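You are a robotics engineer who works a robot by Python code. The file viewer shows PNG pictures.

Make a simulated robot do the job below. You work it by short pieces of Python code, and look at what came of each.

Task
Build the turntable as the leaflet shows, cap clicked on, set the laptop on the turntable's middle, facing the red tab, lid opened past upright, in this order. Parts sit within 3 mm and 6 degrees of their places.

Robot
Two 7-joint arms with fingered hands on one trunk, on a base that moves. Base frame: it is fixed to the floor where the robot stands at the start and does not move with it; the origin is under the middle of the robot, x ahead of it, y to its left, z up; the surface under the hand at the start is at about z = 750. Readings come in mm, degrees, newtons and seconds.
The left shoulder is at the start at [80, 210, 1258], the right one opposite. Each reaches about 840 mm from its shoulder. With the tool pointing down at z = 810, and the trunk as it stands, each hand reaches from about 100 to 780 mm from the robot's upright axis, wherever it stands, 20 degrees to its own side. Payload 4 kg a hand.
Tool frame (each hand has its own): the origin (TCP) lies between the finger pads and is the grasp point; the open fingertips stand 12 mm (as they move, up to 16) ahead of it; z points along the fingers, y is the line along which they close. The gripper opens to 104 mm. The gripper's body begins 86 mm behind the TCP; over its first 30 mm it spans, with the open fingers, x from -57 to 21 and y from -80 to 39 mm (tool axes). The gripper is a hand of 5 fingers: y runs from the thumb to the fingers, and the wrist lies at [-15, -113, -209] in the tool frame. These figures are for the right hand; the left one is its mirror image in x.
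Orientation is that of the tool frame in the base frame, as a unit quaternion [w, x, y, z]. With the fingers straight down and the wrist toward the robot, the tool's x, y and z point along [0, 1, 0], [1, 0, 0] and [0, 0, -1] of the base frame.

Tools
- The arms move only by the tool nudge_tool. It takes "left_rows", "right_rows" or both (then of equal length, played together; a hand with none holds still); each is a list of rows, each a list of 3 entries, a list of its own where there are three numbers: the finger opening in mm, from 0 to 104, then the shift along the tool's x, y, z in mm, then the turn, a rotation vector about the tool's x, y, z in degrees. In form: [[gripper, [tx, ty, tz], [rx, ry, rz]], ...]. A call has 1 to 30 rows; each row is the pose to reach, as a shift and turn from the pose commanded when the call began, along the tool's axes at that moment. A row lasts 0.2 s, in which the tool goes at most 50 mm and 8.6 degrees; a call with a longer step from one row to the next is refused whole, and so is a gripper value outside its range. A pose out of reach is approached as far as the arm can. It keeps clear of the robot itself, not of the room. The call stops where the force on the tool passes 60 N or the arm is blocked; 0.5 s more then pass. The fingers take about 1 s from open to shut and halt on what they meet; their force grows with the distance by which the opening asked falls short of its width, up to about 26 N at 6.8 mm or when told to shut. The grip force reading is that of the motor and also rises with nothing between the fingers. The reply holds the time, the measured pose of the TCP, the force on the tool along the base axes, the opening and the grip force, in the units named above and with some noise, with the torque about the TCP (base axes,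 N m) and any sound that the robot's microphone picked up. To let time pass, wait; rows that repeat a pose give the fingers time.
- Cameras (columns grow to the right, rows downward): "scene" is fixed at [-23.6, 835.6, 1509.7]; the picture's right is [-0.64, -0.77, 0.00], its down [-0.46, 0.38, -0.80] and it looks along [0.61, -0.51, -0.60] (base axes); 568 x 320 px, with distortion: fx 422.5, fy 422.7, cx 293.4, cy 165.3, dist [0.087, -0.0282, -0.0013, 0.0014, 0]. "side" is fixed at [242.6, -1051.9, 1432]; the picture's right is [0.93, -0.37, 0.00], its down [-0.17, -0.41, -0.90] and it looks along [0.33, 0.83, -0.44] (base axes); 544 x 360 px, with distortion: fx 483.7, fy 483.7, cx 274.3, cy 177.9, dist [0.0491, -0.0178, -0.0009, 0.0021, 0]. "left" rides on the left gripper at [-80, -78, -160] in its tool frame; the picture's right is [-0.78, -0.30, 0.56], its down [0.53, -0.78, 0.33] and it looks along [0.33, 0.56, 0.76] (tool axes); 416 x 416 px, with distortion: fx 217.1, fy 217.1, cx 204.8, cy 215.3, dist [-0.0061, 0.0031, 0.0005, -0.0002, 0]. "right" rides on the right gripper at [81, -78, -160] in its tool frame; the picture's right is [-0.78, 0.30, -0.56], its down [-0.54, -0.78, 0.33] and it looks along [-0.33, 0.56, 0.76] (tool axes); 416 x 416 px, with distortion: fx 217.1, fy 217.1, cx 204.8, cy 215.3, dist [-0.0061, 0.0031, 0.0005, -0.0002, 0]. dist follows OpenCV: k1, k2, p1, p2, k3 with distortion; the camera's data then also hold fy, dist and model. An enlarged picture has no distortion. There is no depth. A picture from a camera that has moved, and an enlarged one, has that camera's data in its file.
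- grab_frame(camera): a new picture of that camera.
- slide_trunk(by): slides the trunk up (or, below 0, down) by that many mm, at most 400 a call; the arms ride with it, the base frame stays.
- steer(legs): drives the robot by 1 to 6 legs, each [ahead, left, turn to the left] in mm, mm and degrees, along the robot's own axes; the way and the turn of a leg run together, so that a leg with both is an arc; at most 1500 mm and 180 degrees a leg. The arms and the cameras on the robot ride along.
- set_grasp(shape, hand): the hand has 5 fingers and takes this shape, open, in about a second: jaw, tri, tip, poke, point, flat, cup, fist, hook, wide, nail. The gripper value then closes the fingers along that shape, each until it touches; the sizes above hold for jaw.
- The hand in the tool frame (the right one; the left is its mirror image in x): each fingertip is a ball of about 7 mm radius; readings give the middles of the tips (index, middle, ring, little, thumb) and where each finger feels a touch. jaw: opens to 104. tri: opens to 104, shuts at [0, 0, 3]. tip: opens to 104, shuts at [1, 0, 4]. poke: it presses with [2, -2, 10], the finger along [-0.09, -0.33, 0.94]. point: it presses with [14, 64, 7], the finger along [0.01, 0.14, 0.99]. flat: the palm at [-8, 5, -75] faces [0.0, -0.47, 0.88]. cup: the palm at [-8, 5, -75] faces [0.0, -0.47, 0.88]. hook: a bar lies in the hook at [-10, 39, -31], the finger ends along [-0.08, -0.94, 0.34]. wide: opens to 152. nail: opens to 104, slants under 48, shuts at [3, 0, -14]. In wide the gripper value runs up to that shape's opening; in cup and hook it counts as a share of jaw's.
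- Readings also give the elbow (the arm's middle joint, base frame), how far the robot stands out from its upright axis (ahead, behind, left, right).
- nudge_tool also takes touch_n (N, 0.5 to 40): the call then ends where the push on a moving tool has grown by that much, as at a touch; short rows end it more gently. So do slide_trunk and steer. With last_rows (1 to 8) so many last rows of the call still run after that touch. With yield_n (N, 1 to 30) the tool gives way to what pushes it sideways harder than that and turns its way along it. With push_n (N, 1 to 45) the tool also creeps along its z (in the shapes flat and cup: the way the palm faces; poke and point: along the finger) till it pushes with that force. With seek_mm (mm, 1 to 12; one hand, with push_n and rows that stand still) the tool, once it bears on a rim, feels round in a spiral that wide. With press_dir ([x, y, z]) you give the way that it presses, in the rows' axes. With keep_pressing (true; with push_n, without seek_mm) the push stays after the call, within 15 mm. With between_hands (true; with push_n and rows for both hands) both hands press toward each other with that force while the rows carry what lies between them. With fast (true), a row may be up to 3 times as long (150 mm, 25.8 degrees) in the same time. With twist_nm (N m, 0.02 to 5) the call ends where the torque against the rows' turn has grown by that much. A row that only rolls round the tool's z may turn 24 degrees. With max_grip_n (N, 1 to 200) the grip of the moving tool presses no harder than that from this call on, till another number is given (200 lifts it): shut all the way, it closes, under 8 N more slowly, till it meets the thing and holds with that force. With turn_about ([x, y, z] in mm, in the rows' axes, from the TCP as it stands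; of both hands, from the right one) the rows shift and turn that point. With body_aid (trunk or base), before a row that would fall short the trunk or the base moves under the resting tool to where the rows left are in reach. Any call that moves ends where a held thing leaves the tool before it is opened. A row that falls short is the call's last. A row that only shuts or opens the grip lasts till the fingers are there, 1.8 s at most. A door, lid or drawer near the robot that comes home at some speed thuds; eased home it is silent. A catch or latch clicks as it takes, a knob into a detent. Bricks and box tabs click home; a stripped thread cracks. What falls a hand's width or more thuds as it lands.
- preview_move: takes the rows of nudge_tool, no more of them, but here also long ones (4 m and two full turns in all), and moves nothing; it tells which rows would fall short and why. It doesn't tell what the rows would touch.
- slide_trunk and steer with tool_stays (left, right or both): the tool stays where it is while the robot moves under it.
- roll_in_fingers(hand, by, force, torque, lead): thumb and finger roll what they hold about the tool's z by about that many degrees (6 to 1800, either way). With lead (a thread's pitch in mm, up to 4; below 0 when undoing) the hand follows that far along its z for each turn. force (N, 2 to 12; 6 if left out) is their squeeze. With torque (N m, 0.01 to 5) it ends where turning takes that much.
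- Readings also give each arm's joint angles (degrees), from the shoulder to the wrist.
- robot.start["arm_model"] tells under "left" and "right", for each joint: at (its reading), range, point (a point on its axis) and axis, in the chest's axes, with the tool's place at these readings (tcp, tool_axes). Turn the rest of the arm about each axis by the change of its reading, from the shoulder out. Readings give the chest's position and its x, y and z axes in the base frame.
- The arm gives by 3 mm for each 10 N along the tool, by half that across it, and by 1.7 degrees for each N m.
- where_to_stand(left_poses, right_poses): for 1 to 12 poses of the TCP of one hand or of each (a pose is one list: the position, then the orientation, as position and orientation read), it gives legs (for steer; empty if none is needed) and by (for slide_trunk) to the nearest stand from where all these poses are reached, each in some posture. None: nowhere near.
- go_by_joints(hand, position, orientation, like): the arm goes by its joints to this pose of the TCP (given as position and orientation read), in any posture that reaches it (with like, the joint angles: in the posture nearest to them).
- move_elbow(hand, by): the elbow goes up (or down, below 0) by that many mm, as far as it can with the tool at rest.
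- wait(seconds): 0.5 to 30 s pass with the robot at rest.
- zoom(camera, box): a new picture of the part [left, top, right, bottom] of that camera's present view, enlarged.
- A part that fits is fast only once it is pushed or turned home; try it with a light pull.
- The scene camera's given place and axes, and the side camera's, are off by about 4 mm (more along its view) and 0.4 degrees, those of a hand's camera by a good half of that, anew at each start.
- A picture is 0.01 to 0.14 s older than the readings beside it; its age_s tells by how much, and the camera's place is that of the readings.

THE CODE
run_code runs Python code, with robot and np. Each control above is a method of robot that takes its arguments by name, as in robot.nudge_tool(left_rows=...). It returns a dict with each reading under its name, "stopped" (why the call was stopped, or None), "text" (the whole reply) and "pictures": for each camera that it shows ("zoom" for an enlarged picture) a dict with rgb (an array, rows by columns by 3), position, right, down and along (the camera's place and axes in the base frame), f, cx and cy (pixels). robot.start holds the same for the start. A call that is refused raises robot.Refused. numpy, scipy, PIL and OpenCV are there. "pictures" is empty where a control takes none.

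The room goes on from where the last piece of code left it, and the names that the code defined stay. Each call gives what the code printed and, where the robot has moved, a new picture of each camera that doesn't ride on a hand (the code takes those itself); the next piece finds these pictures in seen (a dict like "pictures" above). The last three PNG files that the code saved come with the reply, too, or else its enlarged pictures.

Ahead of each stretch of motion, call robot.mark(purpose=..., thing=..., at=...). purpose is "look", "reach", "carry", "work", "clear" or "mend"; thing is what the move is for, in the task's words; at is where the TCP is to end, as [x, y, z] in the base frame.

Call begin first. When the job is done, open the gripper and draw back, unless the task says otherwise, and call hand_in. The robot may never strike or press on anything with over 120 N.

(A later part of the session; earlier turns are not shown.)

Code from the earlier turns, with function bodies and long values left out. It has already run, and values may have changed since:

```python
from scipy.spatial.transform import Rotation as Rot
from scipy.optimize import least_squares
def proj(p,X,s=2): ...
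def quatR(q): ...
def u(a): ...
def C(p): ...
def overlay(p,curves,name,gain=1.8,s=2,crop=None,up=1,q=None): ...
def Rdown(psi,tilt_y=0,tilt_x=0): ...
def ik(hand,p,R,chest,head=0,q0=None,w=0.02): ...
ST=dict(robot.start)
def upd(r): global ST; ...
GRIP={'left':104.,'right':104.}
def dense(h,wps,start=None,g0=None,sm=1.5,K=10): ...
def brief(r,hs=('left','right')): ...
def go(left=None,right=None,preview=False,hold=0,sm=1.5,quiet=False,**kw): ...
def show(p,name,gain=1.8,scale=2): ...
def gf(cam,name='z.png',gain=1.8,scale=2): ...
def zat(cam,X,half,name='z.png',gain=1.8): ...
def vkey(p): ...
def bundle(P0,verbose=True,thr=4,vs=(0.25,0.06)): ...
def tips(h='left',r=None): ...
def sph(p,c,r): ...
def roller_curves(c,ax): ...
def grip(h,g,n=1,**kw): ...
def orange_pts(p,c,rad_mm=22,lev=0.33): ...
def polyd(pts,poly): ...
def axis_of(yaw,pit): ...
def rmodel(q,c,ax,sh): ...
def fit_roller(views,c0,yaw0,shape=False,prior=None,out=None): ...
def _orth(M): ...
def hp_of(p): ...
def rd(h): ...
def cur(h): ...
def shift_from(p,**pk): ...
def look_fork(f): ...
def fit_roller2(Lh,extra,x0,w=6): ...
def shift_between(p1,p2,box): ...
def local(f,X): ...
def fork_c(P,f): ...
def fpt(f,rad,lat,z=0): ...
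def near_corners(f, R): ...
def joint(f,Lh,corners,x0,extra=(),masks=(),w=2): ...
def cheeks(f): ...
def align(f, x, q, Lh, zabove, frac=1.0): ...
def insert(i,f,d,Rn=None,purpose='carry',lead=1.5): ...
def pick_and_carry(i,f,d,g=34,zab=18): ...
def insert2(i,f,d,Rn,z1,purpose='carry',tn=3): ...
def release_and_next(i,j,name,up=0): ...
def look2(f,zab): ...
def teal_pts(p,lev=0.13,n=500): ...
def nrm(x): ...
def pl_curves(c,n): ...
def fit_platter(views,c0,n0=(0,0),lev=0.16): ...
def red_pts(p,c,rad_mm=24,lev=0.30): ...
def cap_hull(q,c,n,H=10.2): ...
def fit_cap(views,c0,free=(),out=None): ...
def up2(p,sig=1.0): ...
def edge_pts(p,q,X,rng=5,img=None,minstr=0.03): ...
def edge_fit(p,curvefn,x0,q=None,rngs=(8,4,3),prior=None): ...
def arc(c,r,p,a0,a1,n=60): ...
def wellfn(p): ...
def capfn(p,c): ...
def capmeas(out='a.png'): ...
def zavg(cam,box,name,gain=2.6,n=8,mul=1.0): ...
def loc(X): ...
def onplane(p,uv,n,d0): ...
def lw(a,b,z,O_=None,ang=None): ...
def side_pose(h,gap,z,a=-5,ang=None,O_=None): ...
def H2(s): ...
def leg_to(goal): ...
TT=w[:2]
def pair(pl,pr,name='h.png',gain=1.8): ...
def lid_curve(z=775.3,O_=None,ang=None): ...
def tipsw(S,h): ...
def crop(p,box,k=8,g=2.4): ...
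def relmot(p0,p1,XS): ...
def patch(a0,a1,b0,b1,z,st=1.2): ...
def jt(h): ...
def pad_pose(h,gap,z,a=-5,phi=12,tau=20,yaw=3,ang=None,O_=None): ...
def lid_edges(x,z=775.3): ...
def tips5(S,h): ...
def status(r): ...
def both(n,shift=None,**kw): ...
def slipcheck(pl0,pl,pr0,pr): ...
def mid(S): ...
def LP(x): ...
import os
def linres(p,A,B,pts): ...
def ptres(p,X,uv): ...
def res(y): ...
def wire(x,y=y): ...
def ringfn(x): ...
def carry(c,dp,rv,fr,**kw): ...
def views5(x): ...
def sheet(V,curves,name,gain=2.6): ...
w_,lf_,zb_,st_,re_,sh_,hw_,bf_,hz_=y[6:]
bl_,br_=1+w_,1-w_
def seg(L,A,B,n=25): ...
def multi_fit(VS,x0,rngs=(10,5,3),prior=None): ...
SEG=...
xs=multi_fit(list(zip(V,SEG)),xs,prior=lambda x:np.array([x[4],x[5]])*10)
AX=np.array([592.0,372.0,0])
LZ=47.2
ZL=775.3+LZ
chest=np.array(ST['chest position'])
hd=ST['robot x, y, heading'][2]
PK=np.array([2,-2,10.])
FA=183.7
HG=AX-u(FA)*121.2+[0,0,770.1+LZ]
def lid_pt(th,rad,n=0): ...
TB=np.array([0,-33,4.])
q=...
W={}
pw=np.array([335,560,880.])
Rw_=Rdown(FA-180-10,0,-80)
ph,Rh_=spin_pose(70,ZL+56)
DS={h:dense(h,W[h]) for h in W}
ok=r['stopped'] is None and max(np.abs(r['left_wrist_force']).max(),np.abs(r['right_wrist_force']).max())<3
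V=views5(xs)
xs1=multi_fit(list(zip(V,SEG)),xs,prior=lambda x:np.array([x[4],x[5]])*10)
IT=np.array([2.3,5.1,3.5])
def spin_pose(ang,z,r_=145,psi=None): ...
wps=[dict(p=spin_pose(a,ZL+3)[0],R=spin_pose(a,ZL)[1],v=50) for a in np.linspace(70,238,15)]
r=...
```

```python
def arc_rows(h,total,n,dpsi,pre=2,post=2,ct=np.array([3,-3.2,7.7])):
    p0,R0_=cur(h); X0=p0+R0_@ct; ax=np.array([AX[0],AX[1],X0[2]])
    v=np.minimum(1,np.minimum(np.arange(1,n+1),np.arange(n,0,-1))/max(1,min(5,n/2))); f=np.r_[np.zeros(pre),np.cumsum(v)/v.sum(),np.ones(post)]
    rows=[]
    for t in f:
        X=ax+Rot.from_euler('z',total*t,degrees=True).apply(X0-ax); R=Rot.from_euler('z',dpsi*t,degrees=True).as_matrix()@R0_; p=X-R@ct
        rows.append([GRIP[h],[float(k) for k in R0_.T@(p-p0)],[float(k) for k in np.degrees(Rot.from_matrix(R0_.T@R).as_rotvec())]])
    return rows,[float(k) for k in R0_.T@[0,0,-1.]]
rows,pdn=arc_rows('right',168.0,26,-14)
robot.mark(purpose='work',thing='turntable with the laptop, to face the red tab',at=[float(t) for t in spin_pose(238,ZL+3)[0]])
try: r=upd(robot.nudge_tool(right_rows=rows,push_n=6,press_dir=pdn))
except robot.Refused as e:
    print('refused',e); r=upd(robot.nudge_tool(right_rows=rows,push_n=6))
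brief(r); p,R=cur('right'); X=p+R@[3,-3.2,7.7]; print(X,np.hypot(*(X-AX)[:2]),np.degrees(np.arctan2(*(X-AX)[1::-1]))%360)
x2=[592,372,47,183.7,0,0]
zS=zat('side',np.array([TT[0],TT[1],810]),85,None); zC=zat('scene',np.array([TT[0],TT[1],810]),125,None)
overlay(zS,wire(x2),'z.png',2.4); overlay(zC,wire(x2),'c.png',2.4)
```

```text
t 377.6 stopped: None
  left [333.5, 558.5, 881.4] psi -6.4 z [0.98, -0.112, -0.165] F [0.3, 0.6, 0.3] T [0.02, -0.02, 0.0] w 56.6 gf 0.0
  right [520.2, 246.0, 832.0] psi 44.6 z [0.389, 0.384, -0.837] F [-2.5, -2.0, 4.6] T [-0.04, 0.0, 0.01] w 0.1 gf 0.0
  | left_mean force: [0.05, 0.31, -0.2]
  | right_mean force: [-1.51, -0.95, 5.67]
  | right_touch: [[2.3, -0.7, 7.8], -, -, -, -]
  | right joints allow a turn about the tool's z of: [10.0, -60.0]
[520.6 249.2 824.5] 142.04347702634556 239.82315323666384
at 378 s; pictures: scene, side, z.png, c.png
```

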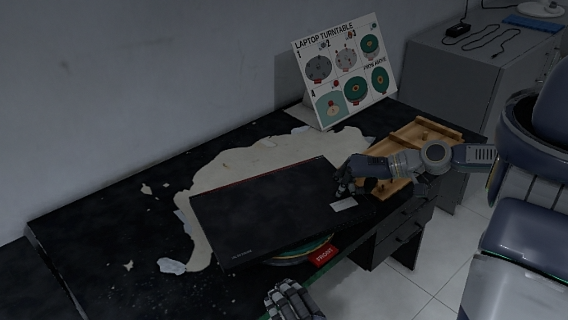

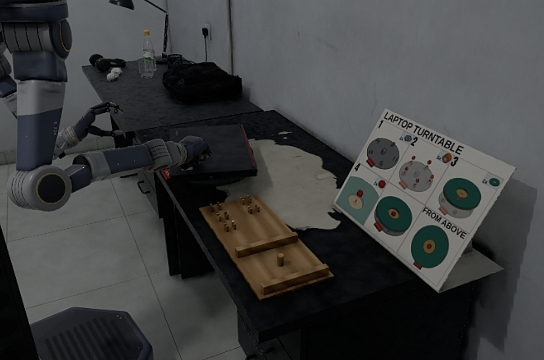

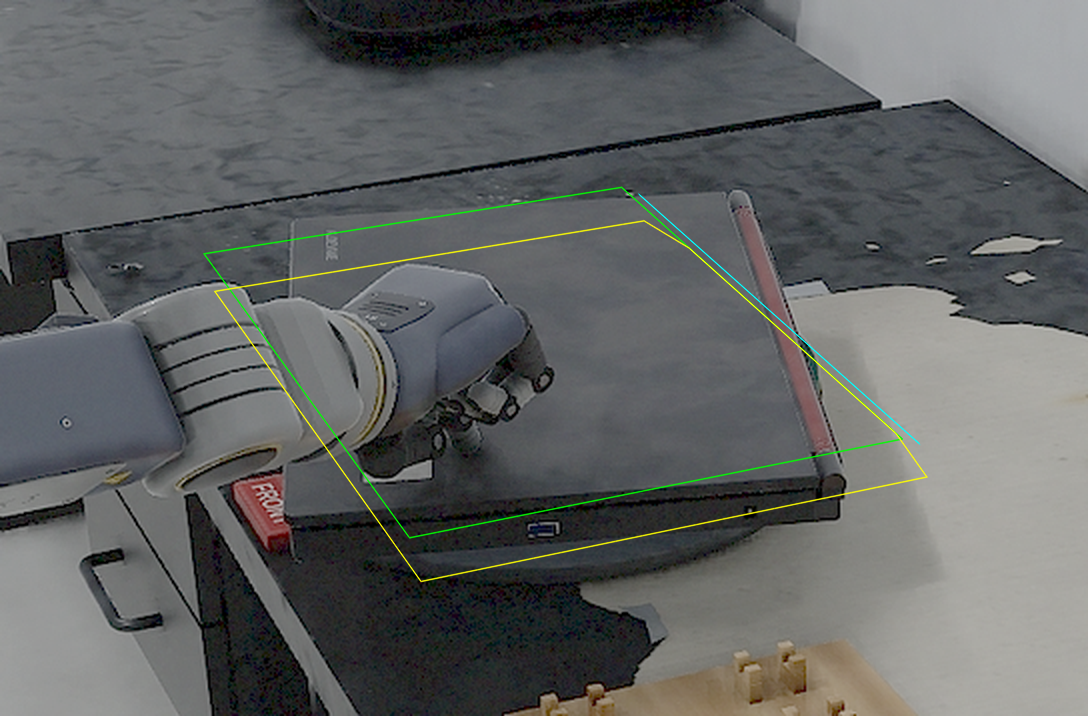

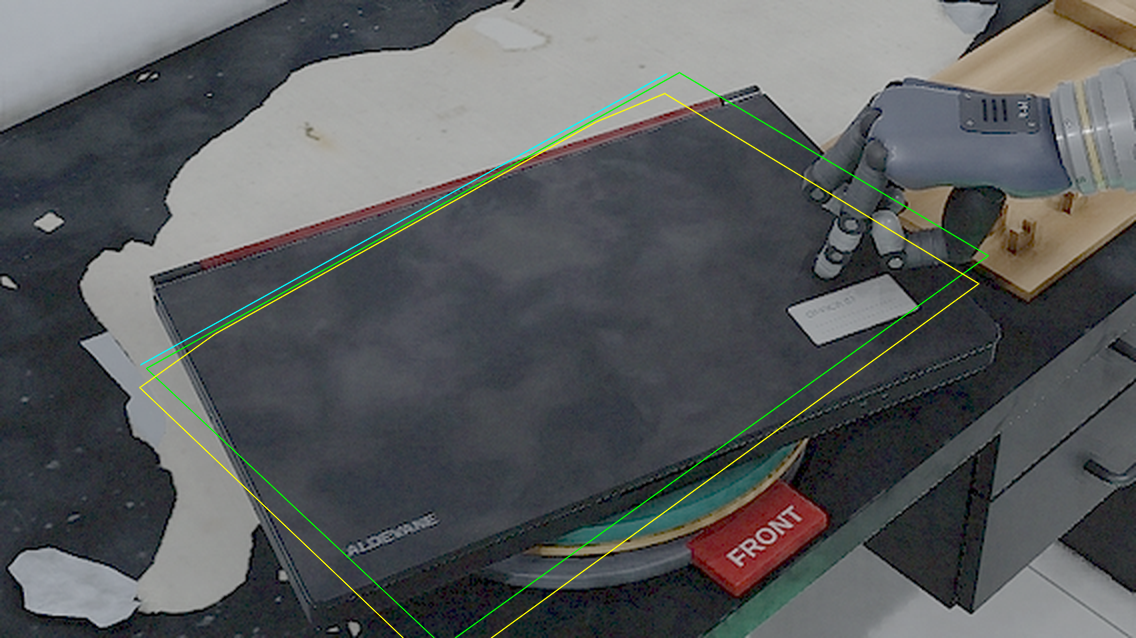

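```python
def res(x):
    L=LP([x[0],x[1],47.1,x[2],0,0])
    return np.r_[ptres(zS,L(-127.5,1+hw_,hz_),[833,486]),ptres(zS,L(-127.5,1-hw_,hz_),[738,197]),ptres(zC,L(-127.5,1-hw_,hz_),[157,280]),ptres(zC,L(-127.5,1+hw_,hz_),[757,91])]
s=least_squares(res,[592,372,165]); print(s.x,s.fun.round(1))
x2=[s.x[0],s.x[1],47.1,s.x[2],0,0]
SEG2=[[((-110,bl_,zb_),(110,bl_,zb_)),((-110,br_,775.3),(110,br_,775.3)),((lf_,-180,775.3),(lf_,-60,775.3)),((lf_,150,775.3),(lf_,183,775.3))],
      [((-110,br_,zb_),(60,br_,zb_)),((bf_,-100,zb_),(bf_,180,zb_)),((-110,bl_,775.3),(-60,bl_,775.3))]]
x2=multi_fit(list(zip([zS,zC],SEG2)),x2,rngs=(5,3),prior=lambda x:np.array([x[4],x[5],(x[2]-47.1)/3])*10)
overlay(zS,wire(x2),'z.png',2.4); overlay(zC,wire(x2),'c.png',2.4)
```

```text
[592.9 372.  168.1] [ 1.3 -0.1  1.7  3.3 -0.6  2.8  0.6  1.8]
[592.26, 373.44, 47.7, 168.38, -0.08, -0.27] seg medians [0.2, -0.0, 0.0, -0.2, -0.1, 0.3, 0.1]
at 378 s; pictures: z.png, c.png
```

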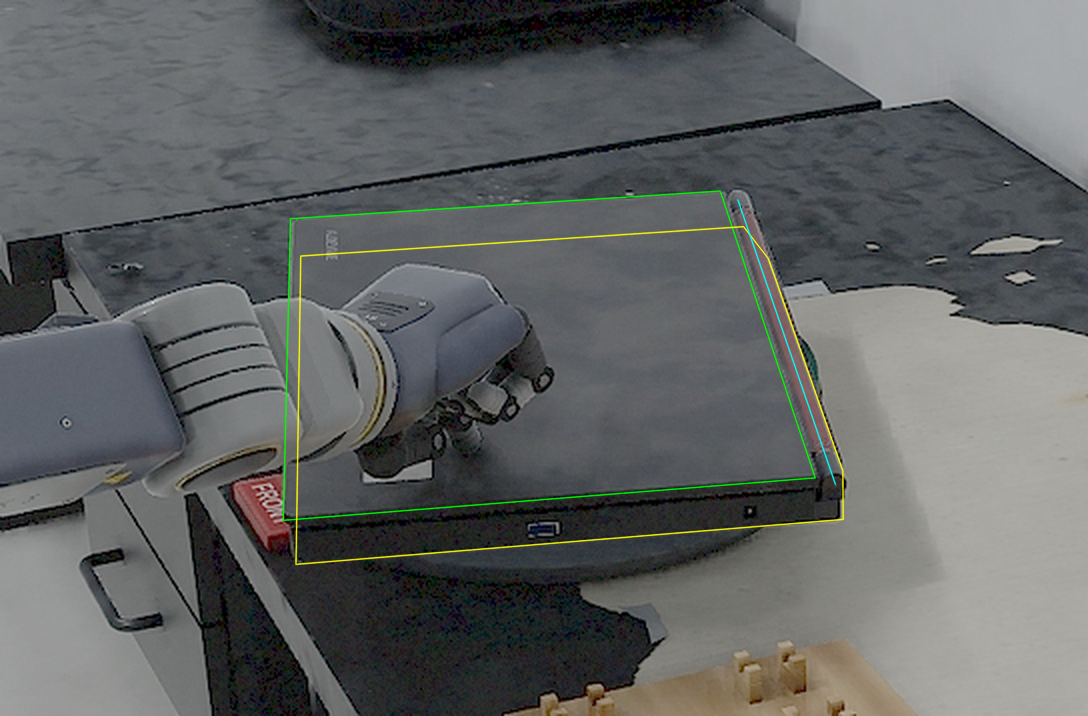

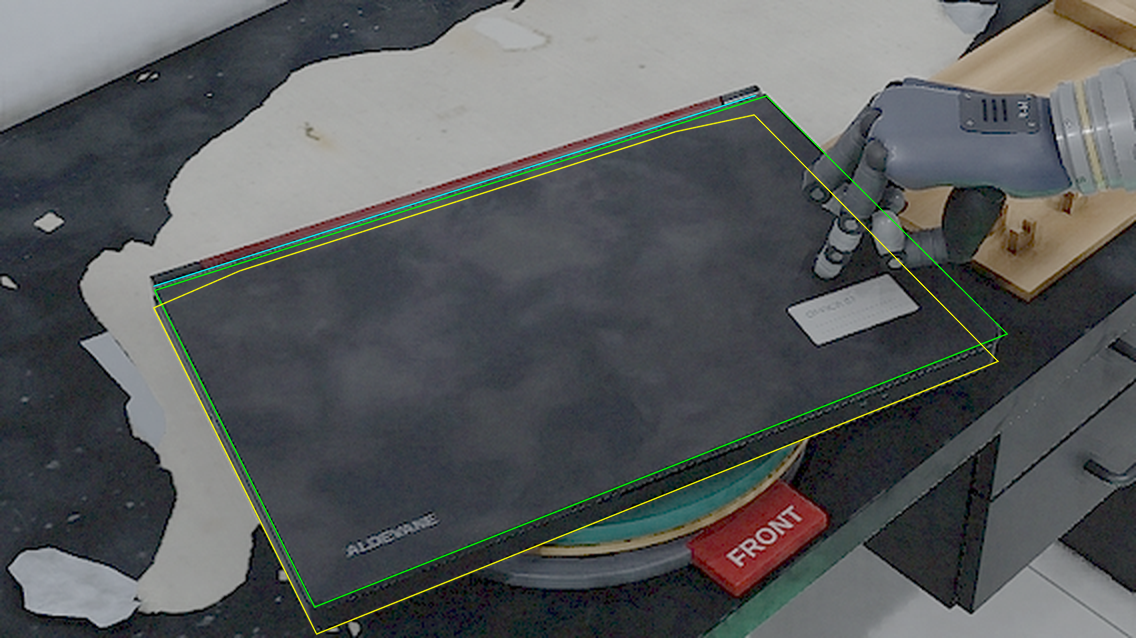

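```python
AX=np.array([592.4,372.4,0])
rows,pdn=arc_rows('right',15.8,7,0,pre=1,post=2,ct=np.array([2.5,-1,7.8]))
robot.mark(purpose='work',thing='turntable with the laptop, to face the red tab',at=[557,231,832])
r=upd(robot.nudge_tool(right_rows=rows,push_n=7.5,press_dir=pdn)); brief(r,['right'])
zS=zat('side',np.array([TT[0],TT[1],810]),85,None); zC=zat('scene',np.array([TT[0],TT[1],810]),125,None)
SEG2=[[((-110,bl_,zb_),(110,bl_,zb_)),((-110,br_,775.3),(110,br_,775.3)),((lf_,-180,775.3),(lf_,-100,775.3))],
      [((-110,br_,zb_),(60,br_,zb_)),((bf_,-100,zb_),(bf_,180,zb_)),((-110,bl_,775.3),(-60,bl_,775.3))]]
x3=multi_fit(list(zip([zS,zC],SEG2)),[592.3,373.4,47.3,183.3,0,0],rngs=(8,5,3),prior=lambda x:np.array([x[4],x[5],(x[2]-47.1)/3])*10)
ax_=np.array([np.r_[AX[:2],757]+u(183.7)*t for t in(100,200)])
overlay(zS,wire(x3)+[ax_],'z.png',2.4); overlay(zC,wire(x3)+[ax_],'c.png',2.4)
pl=gf('left','l.png',2.2)
```

```text
t 380.1 stopped: None
  right [556.9, 230.9, 830.1] psi 44.5 z [0.395, 0.387, -0.833] F [-0.6, -1.5, 8.6] T [0.01, -0.01, -0.01] w 0.1 gf 0.1
  | left_mean force: [0.18, 0.13, 0.04]
  | right_mean force: [-1.19, -0.82, 7.58]
  | right_touch: [[1.9, 1.3, 7.9], -, -, -, -]
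  | right joints allow a turn about the tool's z of: [10.0, -20.0]
[591.77, 373.62, 47.87, 184.48, -0.05, -0.28] seg medians [0.2, -0.0, 0.0, -0.1, -0.0, 0.1]
at 380 s; pictures: scene, side, z.png, c.png, l.png
```

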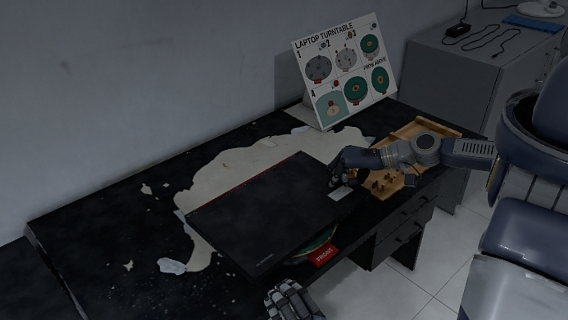

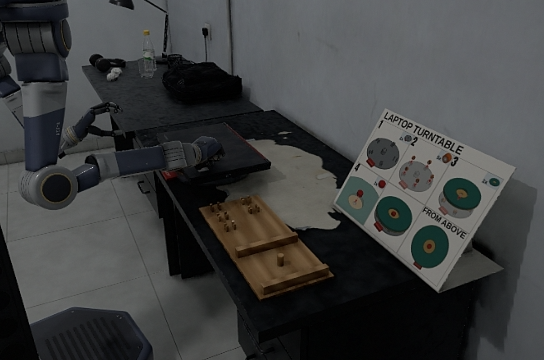

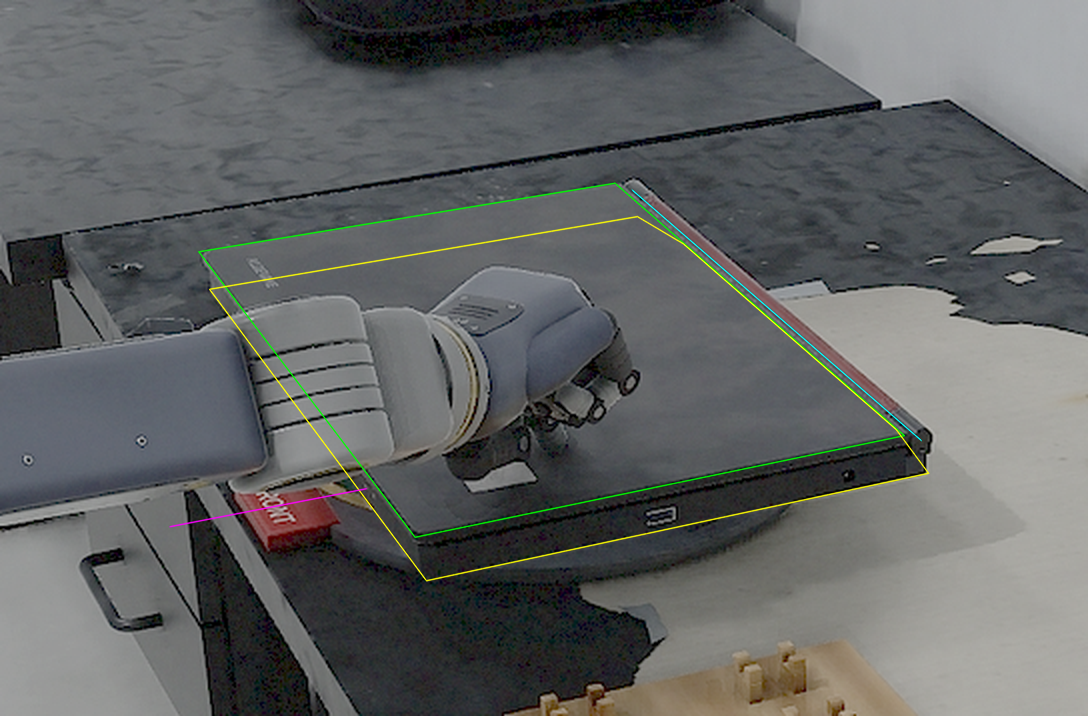

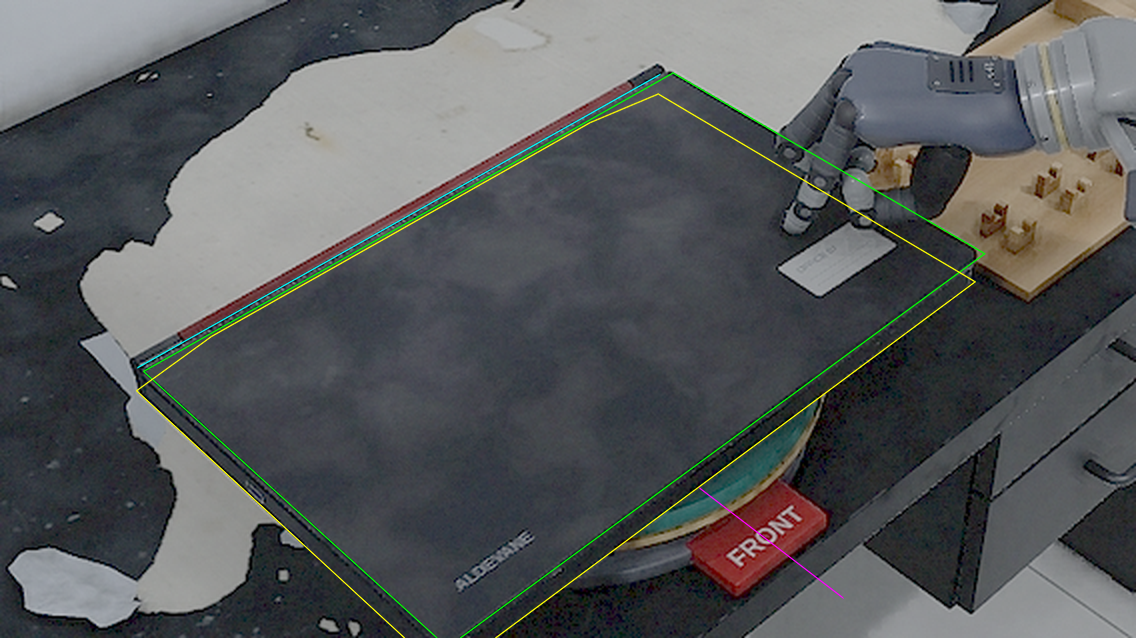

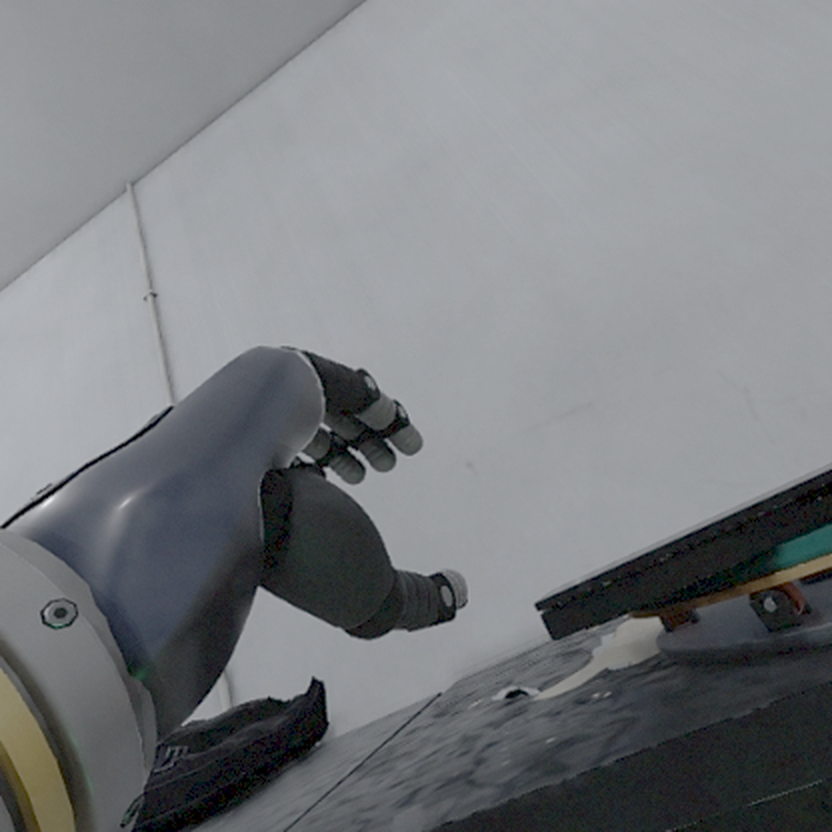

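```python
L=LP(x3)
def zav(cam,X,half,name,gain=2.6,n=5):
    f=gf(cam,None); uv=proj(C(f),X,1)[0]; H,W=f['rgb'].shape[:2]; hh=half*H/W
    x0=np.clip(uv[0]-half,0,W-2*half); y0=np.clip(uv[1]-hh,0,H-2*hh)
    return zavg(cam,[x0,y0,x0+2*half,y0+2*hh],name,gain,n)
za=zav('scene',L(121,1,765),48,'a.png',3.0)
p,R=cur('left'); print(ST['left_fingertips'])
zb=zav('side',p+R@[0,-20,-40],40,'b.png',2.4,2)
zc=zavg('left',[256,206,416,366],'c.png',3.0,4)
```

```text
[[-6.4, 35.2, 4.9], [10.2, 35.4, 4.7], [26.5, 36.2, 0.1], [41.5, 37.6, -12.4], [0.4, -36.2, 1.7]]
at 380 s; pictures: a.png, b.png, c.png
```

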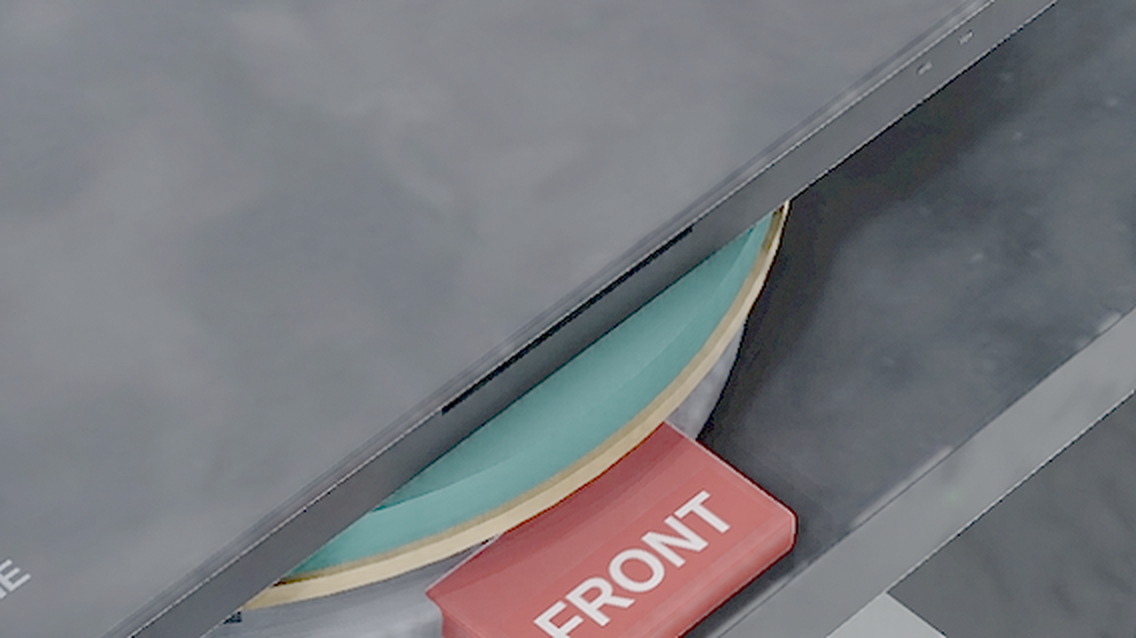

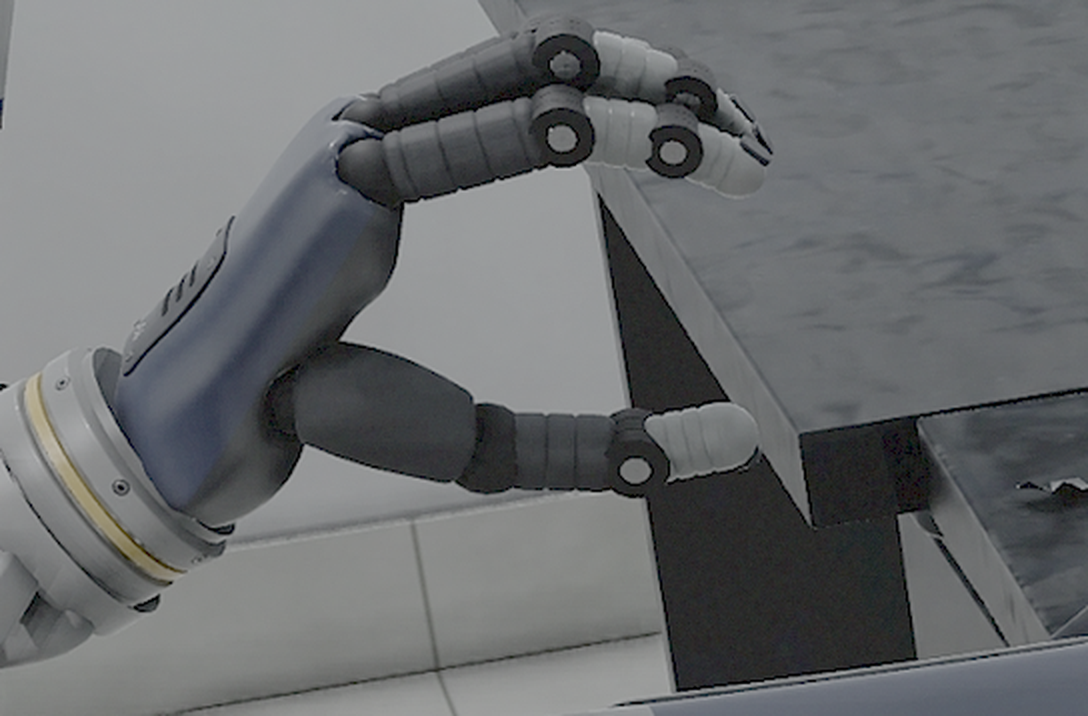

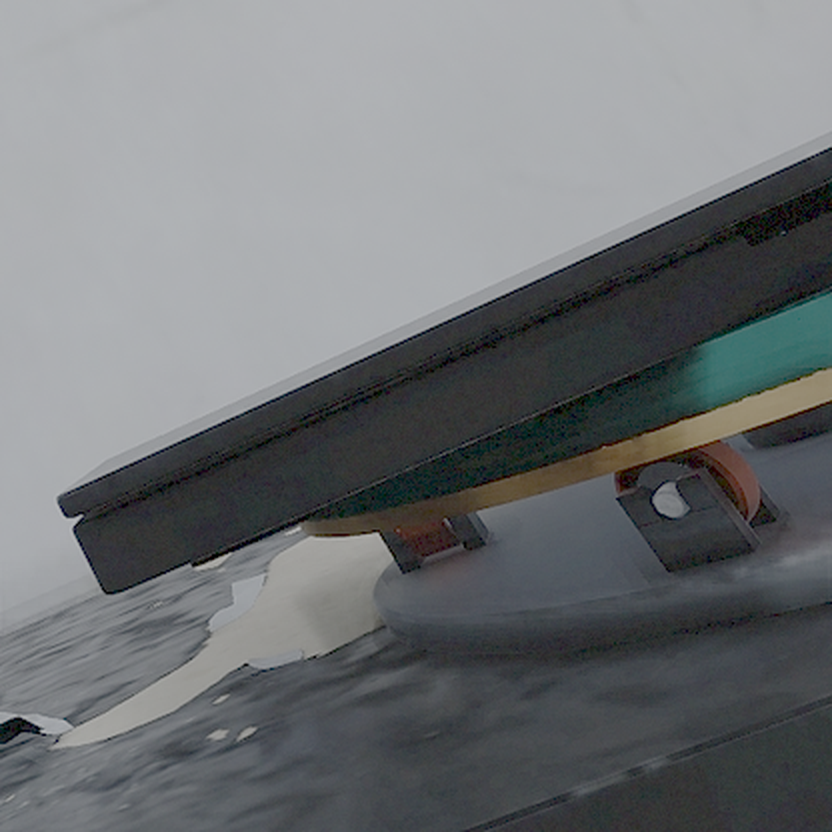

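```python
FA=184.4; LC=np.array([592.0,373.4,0]); HG=LC-u(FA)*121.2+[0,0,770.1+LZ]
TB=np.array([0.4,-36.2,1.7])
def thumb_pose(X,pit=10): R=Rdown(FA-180,0,-90+pit); return X-R@TB,R
pa,Ra=thumb_pose(LC+u(FA)*200+[0,0,816]); pb_,_=thumb_pose(LC+u(FA)*152+[0,0,811.5])
p,R=cur('right')
WR=[dict(p=p+[0,0,30],v=15),dict(p=np.array([490,95,905.]),R=Rdown(44,0,-33),v=30)]
WL=[dict(p=pa,R=Ra,v=30),dict(p=pb_,v=16)]
r=go(left=WL,right=WR,preview=True)
if 'every row is in reach' in r['text']:
    robot.mark(purpose='reach',thing='laptop lid, front lip',at=[float(t) for t in pb_])
    r=go(left=WL,right=WR); print(r['left_fingertips'],r['left_joint angles'],r['left_elbow'])
    pl=gf('left','l.png',2.4); zc=zavg('left',[196,256,276,336],None,3.0,4)
    L=LP(x3); lip=[seg(L,(lf_,-100,769.5),(lf_,100,769.5)),seg(L,(bf_,-100,zb_),(bf_,100,zb_)),seg(L,(lf_,-100,775.3),(lf_,100,775.3))]
    p,R=zc['tool']; overlay(zc,lip+[np.array([p+R@TB])],'c.png',3.0)
    zb=zav('side',p+R@TB+[10,0,0],24,'b.png',2.6,2)
```

```text
12 rows
every row is in reach
left fingertips at the last pose, as now bent (base frame): [[456.0, 354.0, 882.0], [455.0, 371.0, 882.0], [450.0, 387.0, 884.0], [437.0, 401.0, 888.0], [442.0, 360.0, 812.0]]
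right fingertips at the last pose, as now bent (base frame): [[493.0, 102.0, 900.0], [476.0, 70.0, 939.0], [482.0, 54.0, 944.0], [488.0, 41.0, 948.0], [468.0, 84.0, 934.0]]
t 383.8 stopped: None
  left [447.0, 359.7, 848.1] psi 3.1 z [0.982, 0.072, -0.172] F [0.2, 1.3, 0.3] T [-0.01, 0.0, -0.02] w 56.6 gf 0.0
  right [491.3, 97.1, 900.6] psi 44.2 z [0.388, 0.375, -0.842] F [-0.6, 1.1, -0.2] T [-0.03, -0.03, 0.04] w 0.1 gf 0.0
  | left joints allow a turn about the tool's z of: [130.0, -40.0]
  | right joints allow a turn about the tool's z of: [60.0, -130.0]
[[-6.4, 35.2, 4.9], [10.2, 35.4, 4.7], [26.5, 36.2, 0.1], [41.5, 37.6, -12.4], [0.4, -36.2, 1.7]] [-87.1, -9.7, 28.9, 54.9, -135.6, -80.8, 149.7] [37.4, 504.2, 964.5]
Traceback (most recent call last):
  File "code130", line 12, in <module>
    pl=gf('left','l.png',2.4); zc=zavg('left',[196,256,276,336],None,3.0,4)
                                  ~~~~^^^^^^^^^^^^^^^^^^^^^^^^^^^^^^^^^^^^^
  File "code88", line 4, in zavg
    a=np.clip(255*(acc*mul/255.)**(1/gain),0,255).astype(np.uint8); im=Image.fromarray(a); im.resize((im.width*2,im.height*2),Image.LANCZOS).save(name); p['rgb']=np.round(acc).astype(np.uint8); return p
                                                                                           ~~~~~~~~~~~~~~~~~~~~~~~~~~~~~~~~~~~~~~~~~~~~~~~~~~~~~~^^^^^^
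ValueError: unknown file extension:
at 384 s; pictures: scene, side, l.png
```

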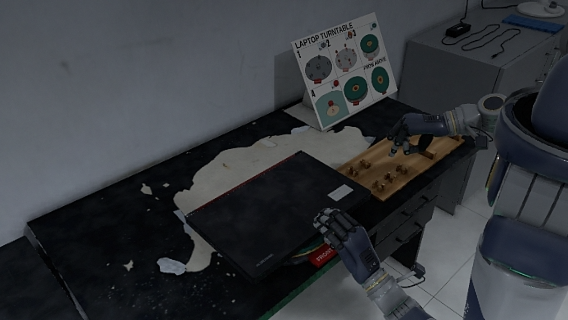

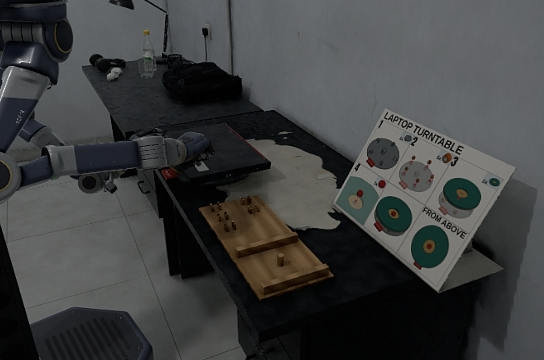

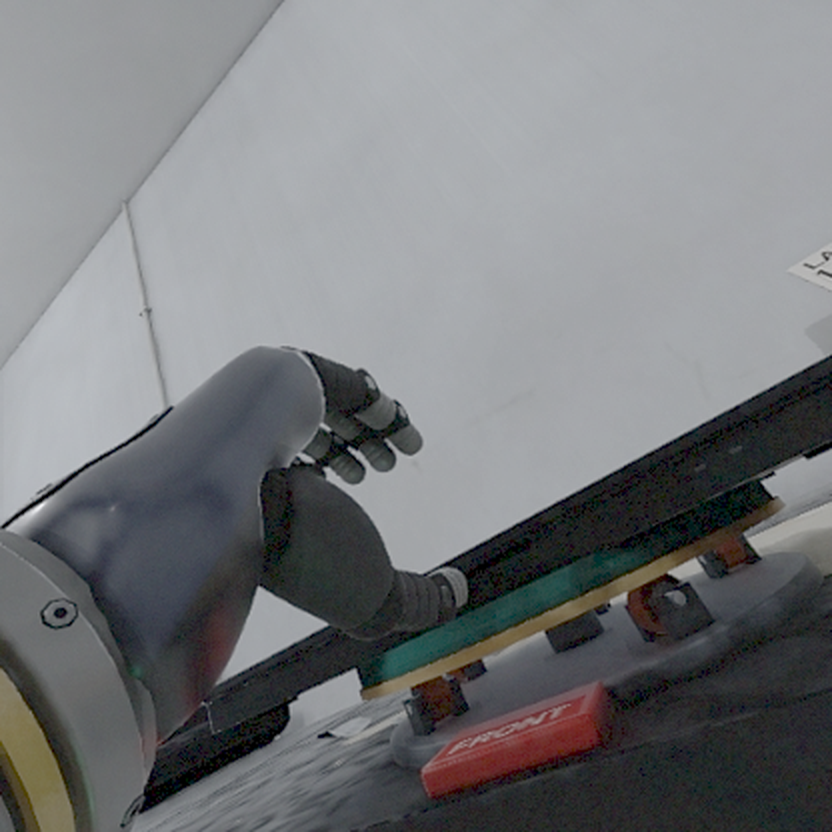

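```python
zc=zavg('left',[196,250,286,340],'t.png',3.0,4); os.remove('t.png')
L=LP(x3); lip=[seg(L,(lf_,-100,769.5),(lf_,100,769.5)),seg(L,(bf_,-100,zb_),(bf_,100,zb_)),seg(L,(lf_,-100,775.3),(lf_,100,775.3))]
p,R=zc['tool']; X=p+R@TB; print(X,(X-LC)@u(FA),(X-LC)@u(FA+90),np.array(ST['left_position'])+quatR(ST['left_orientation'])@TB)
overlay(zc,lip+[np.array([X])],'c.png',3.0); show(zc,'d.png',3.0)
def arc_wps(ths,rad=240,n=-7.5,dz=2.0,**k):
    out=[]
    for th in ths:
        pit=10+max(0,th-30)*0.25; pp,RR=thumb_pose(lid_pt(th,rad,n)+[0,0,dz],pit); out.append(dict(p=pp,R=RR,**k))
    return out
r=go(left=arc_wps(np.arange(0,111,10),v=25),preview=True)
```

```text
[440.2 359.3 812.5] 152.4033697214765 2.37749471216818 [442.4 359.9 812.2]
23 rows
every row is in reach
left fingertips at the last pose, as now bent (base frame): [[827.0, 385.0, 1107.0], [826.0, 402.0, 1107.0], [821.0, 417.0, 1110.0], [811.0, 432.0, 1118.0], [790.0, 388.0, 1046.0]]
at 384 s; pictures: scene, side, c.png, d.png
```

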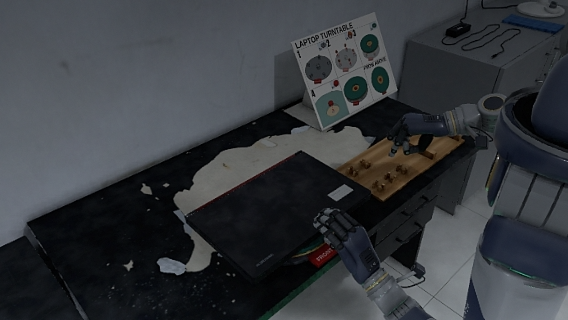

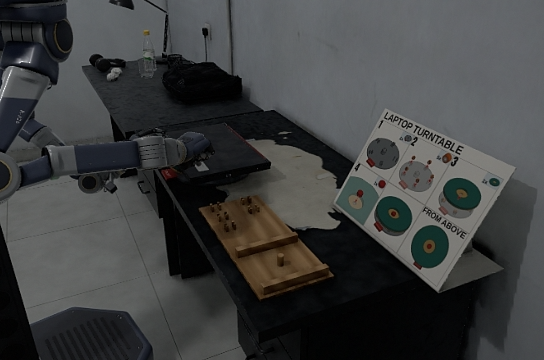

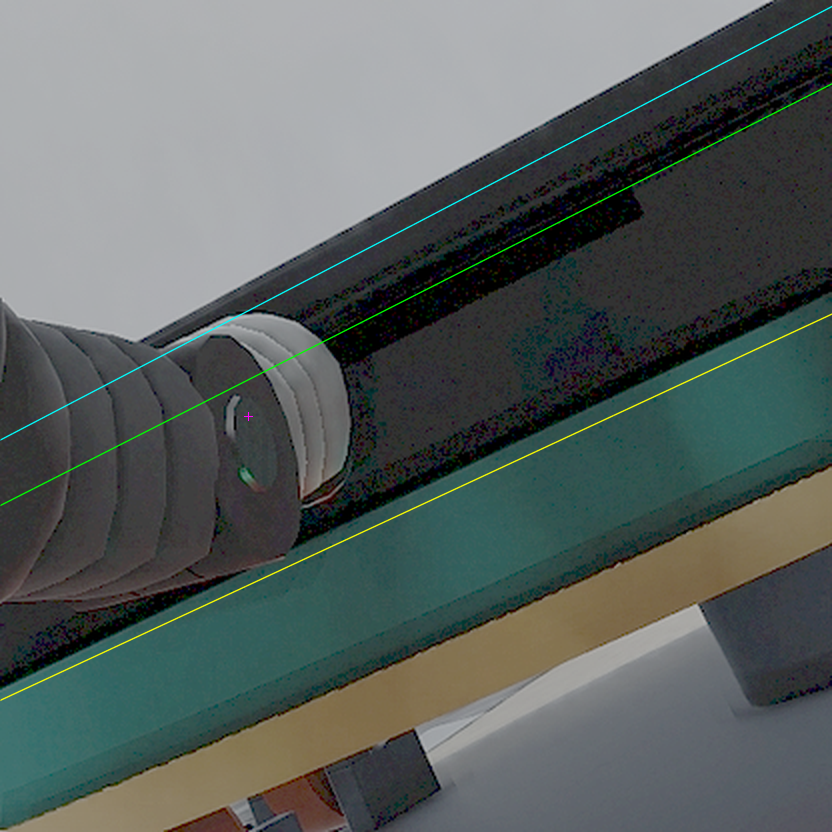

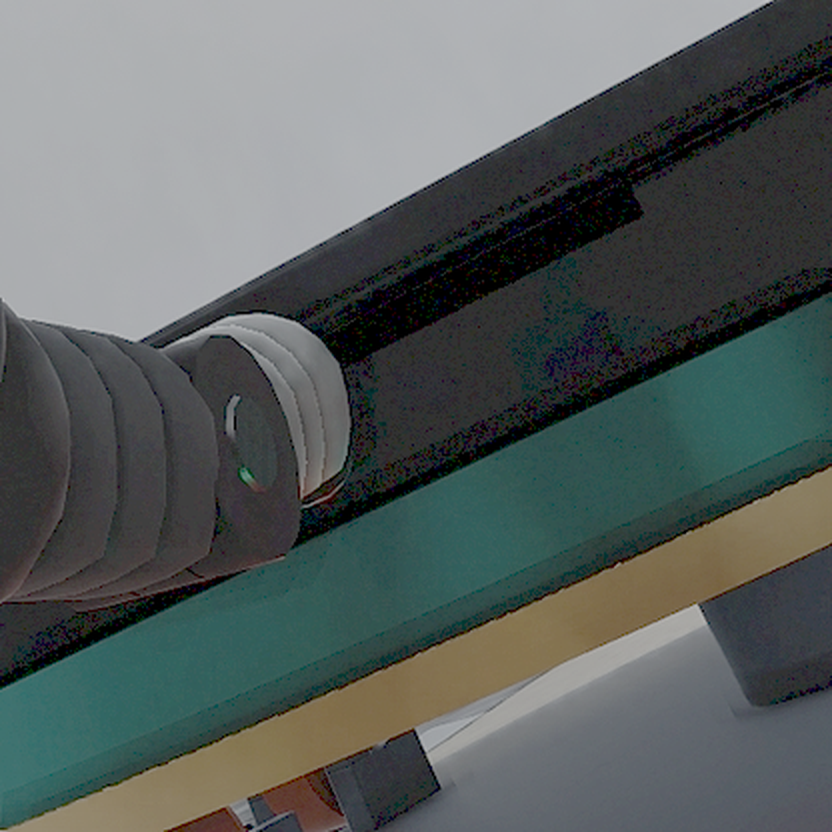

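```python
p,R=cur('left'); X=p+R@TB
rad0=(X-LC)@u(FA); lat=(X-LC)@u(FA+90)
def lrows(shifts,g=None):
    R=rd('left')[1]; return [[GRIP['left'] if g is None else g,[float(t) for t in R.T@np.array(s_,float)],[0,0,0]] for s_ in shifts]
sh=[-u(FA)*d-u(FA+90)*lat*min(1,d/10)+[0,0,-1.0*min(1,d/10)] for d in (4,8,12,14.5,16.5,18,19.5,21,22.5,24)]
r=upd(robot.nudge_tool(left_rows=lrows(sh),touch_n=1.8)); brief(r,['left'])
p,R=cur('left'); X=p+R@TB; print(X,(X-LC)@u(FA),(X-LC)@u(FA+90))
zc=zavg('left',[196,250,286,340],'d.png',3.0,4)
```

```text
t 385.6 stopped: stopped in row 7 (left hand): the force on the tool changed by as much as was asked; the commanded pose now lies on the row's line, as far along as the tool got
  left [461.7, 362.5, 846.6] psi 3.3 z [0.982, 0.078, -0.174] F [-0.8, 0.0, 0.3] T [0.03, 0.03, 0.01] w 56.6 gf 0.1
  | left_touch: [-, -, -, -, [-2.8, -39.8, 11.6]]
  | left joints allow a turn about the tool's z of: [130.0, -30.0]
  | stopped in row 7 (left hand): the force on the tool changed by as much as was asked; the commanded pose now lies on the row's line, as far along as the tool got
[455.6 364.3 810.3] 136.7260269260019 -1.38023650153638
at 386 s; pictures: scene, side, d.png
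```

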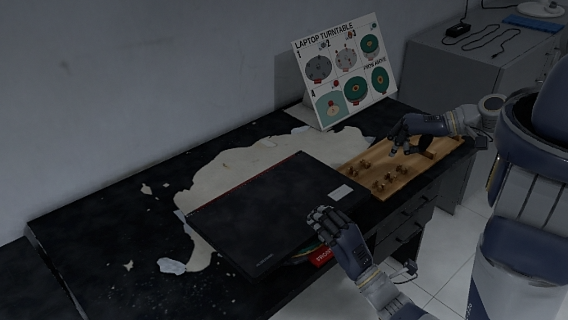

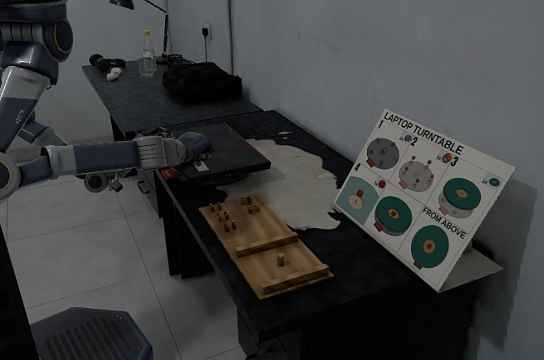

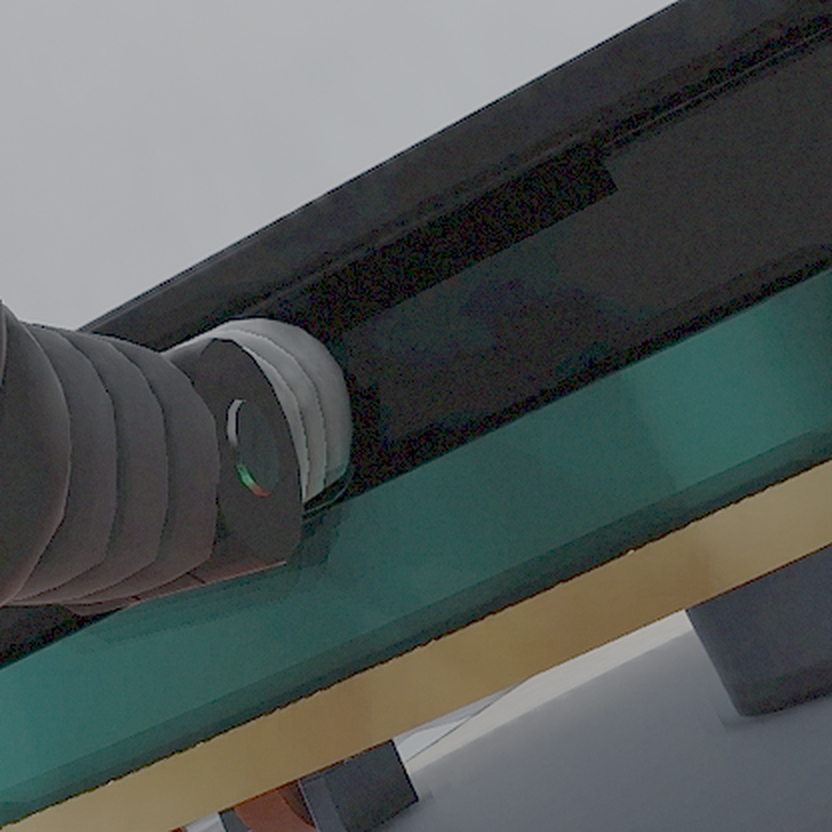

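```python
pw_=np.array([333.9,558.6,881.2]); Rw_=Rdown(-6.3,0,-80.4)
a_=np.radians(np.arange(0,361,10))
ball=pw_+(TB+7*np.c_[0*a_,np.cos(a_),np.sin(a_)])@Rw_.T
idx=pw_+(np.array([-6.4,35.2,4.9])+7*np.c_[0*a_,np.cos(a_),np.sin(a_)])@Rw_.T
overlay(zb,[ball,idx,np.array([pw_+Rw_@[-2.8,-39.8,11.6]])],'b.png',3.0,crop=(560,60,860,540),up=2)
```

```text
at 386 s; pictures: b.png
```

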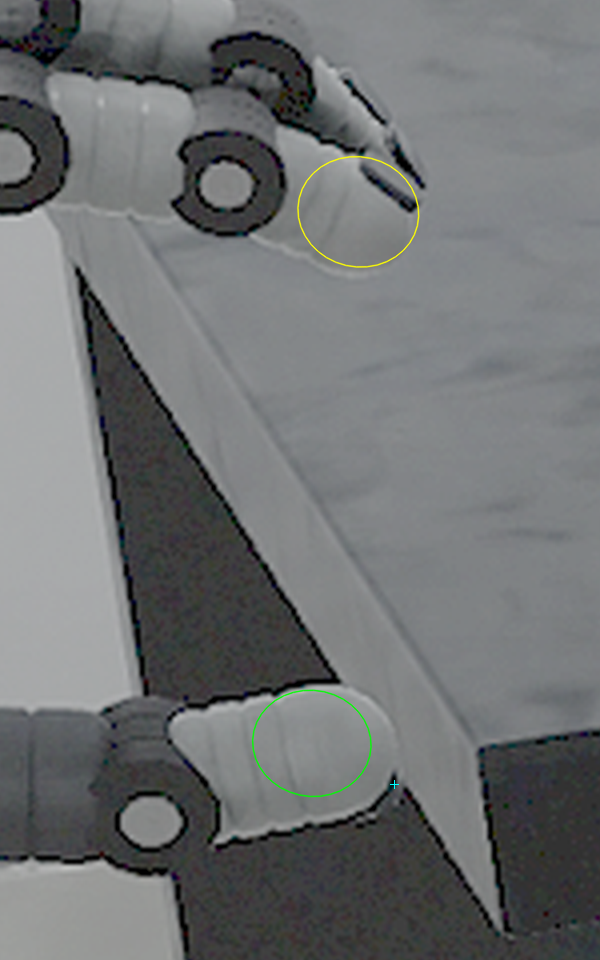

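```python
X0=X.copy()
zs_=[2,4,6,8,10,13,16,20,25,30,35,35]; fw=[0.3,0.5,0.5,0.5,0.5,0.7,1.5,4,8,12,15,15]
robot.mark(purpose='work',thing='laptop lid',at=[float(t) for t in arc_wps([110])[0]['p']])
r=upd(robot.nudge_tool(left_rows=lrows([-u(FA)*f+[0,0,z_] for f,z_ in zip(fw,zs_)]),touch_n=9)); brief(r,['left']); print(r['left_fingertips'][4])
p,R=cur('left'); X=p+R@TB; print(X,(X-LC)@u(FA),(X-LC)@u(FA+90))
pl=gf('left','l.png',2.4)
zS=zat('side',np.array([TT[0],TT[1],810]),85,None); zC=zat('scene',np.array([TT[0],TT[1],810]),125,None)
overlay(zS,wire(x3)[1:],'z.png',2.4); overlay(zC,wire(x3)[1:],'c.png',2.4)
```

```text
t 388.2 stopped: stopped in row 10 (left hand): the force on the tool changed by as much as was asked; the commanded pose now lies on the row's line, as far along as the tool got
  left [463.8, 362.8, 862.0] psi 2.1 z [0.979, 0.072, -0.189] F [-4.0, 0.3, -5.1] T [-0.02, 0.15, 0.01] w 56.9 gf 0.0
  | left_touch: [-, -, -, -, [4.0, -39.6, 9.7]]
  | left joints allow a turn about the tool's z of: [130.0, -40.0]
  | stopped in row 10 (left hand): the force on the tool changed by as much as was asked; the commanded pose now lies on the row's line, as far along as the tool got
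[0.9, -38.5, 3.1]
[458.2 365.  826.6] 134.05270291144635 -1.8522234039692504
at 388 s; pictures: scene, side, l.png, z.png, c.png
```

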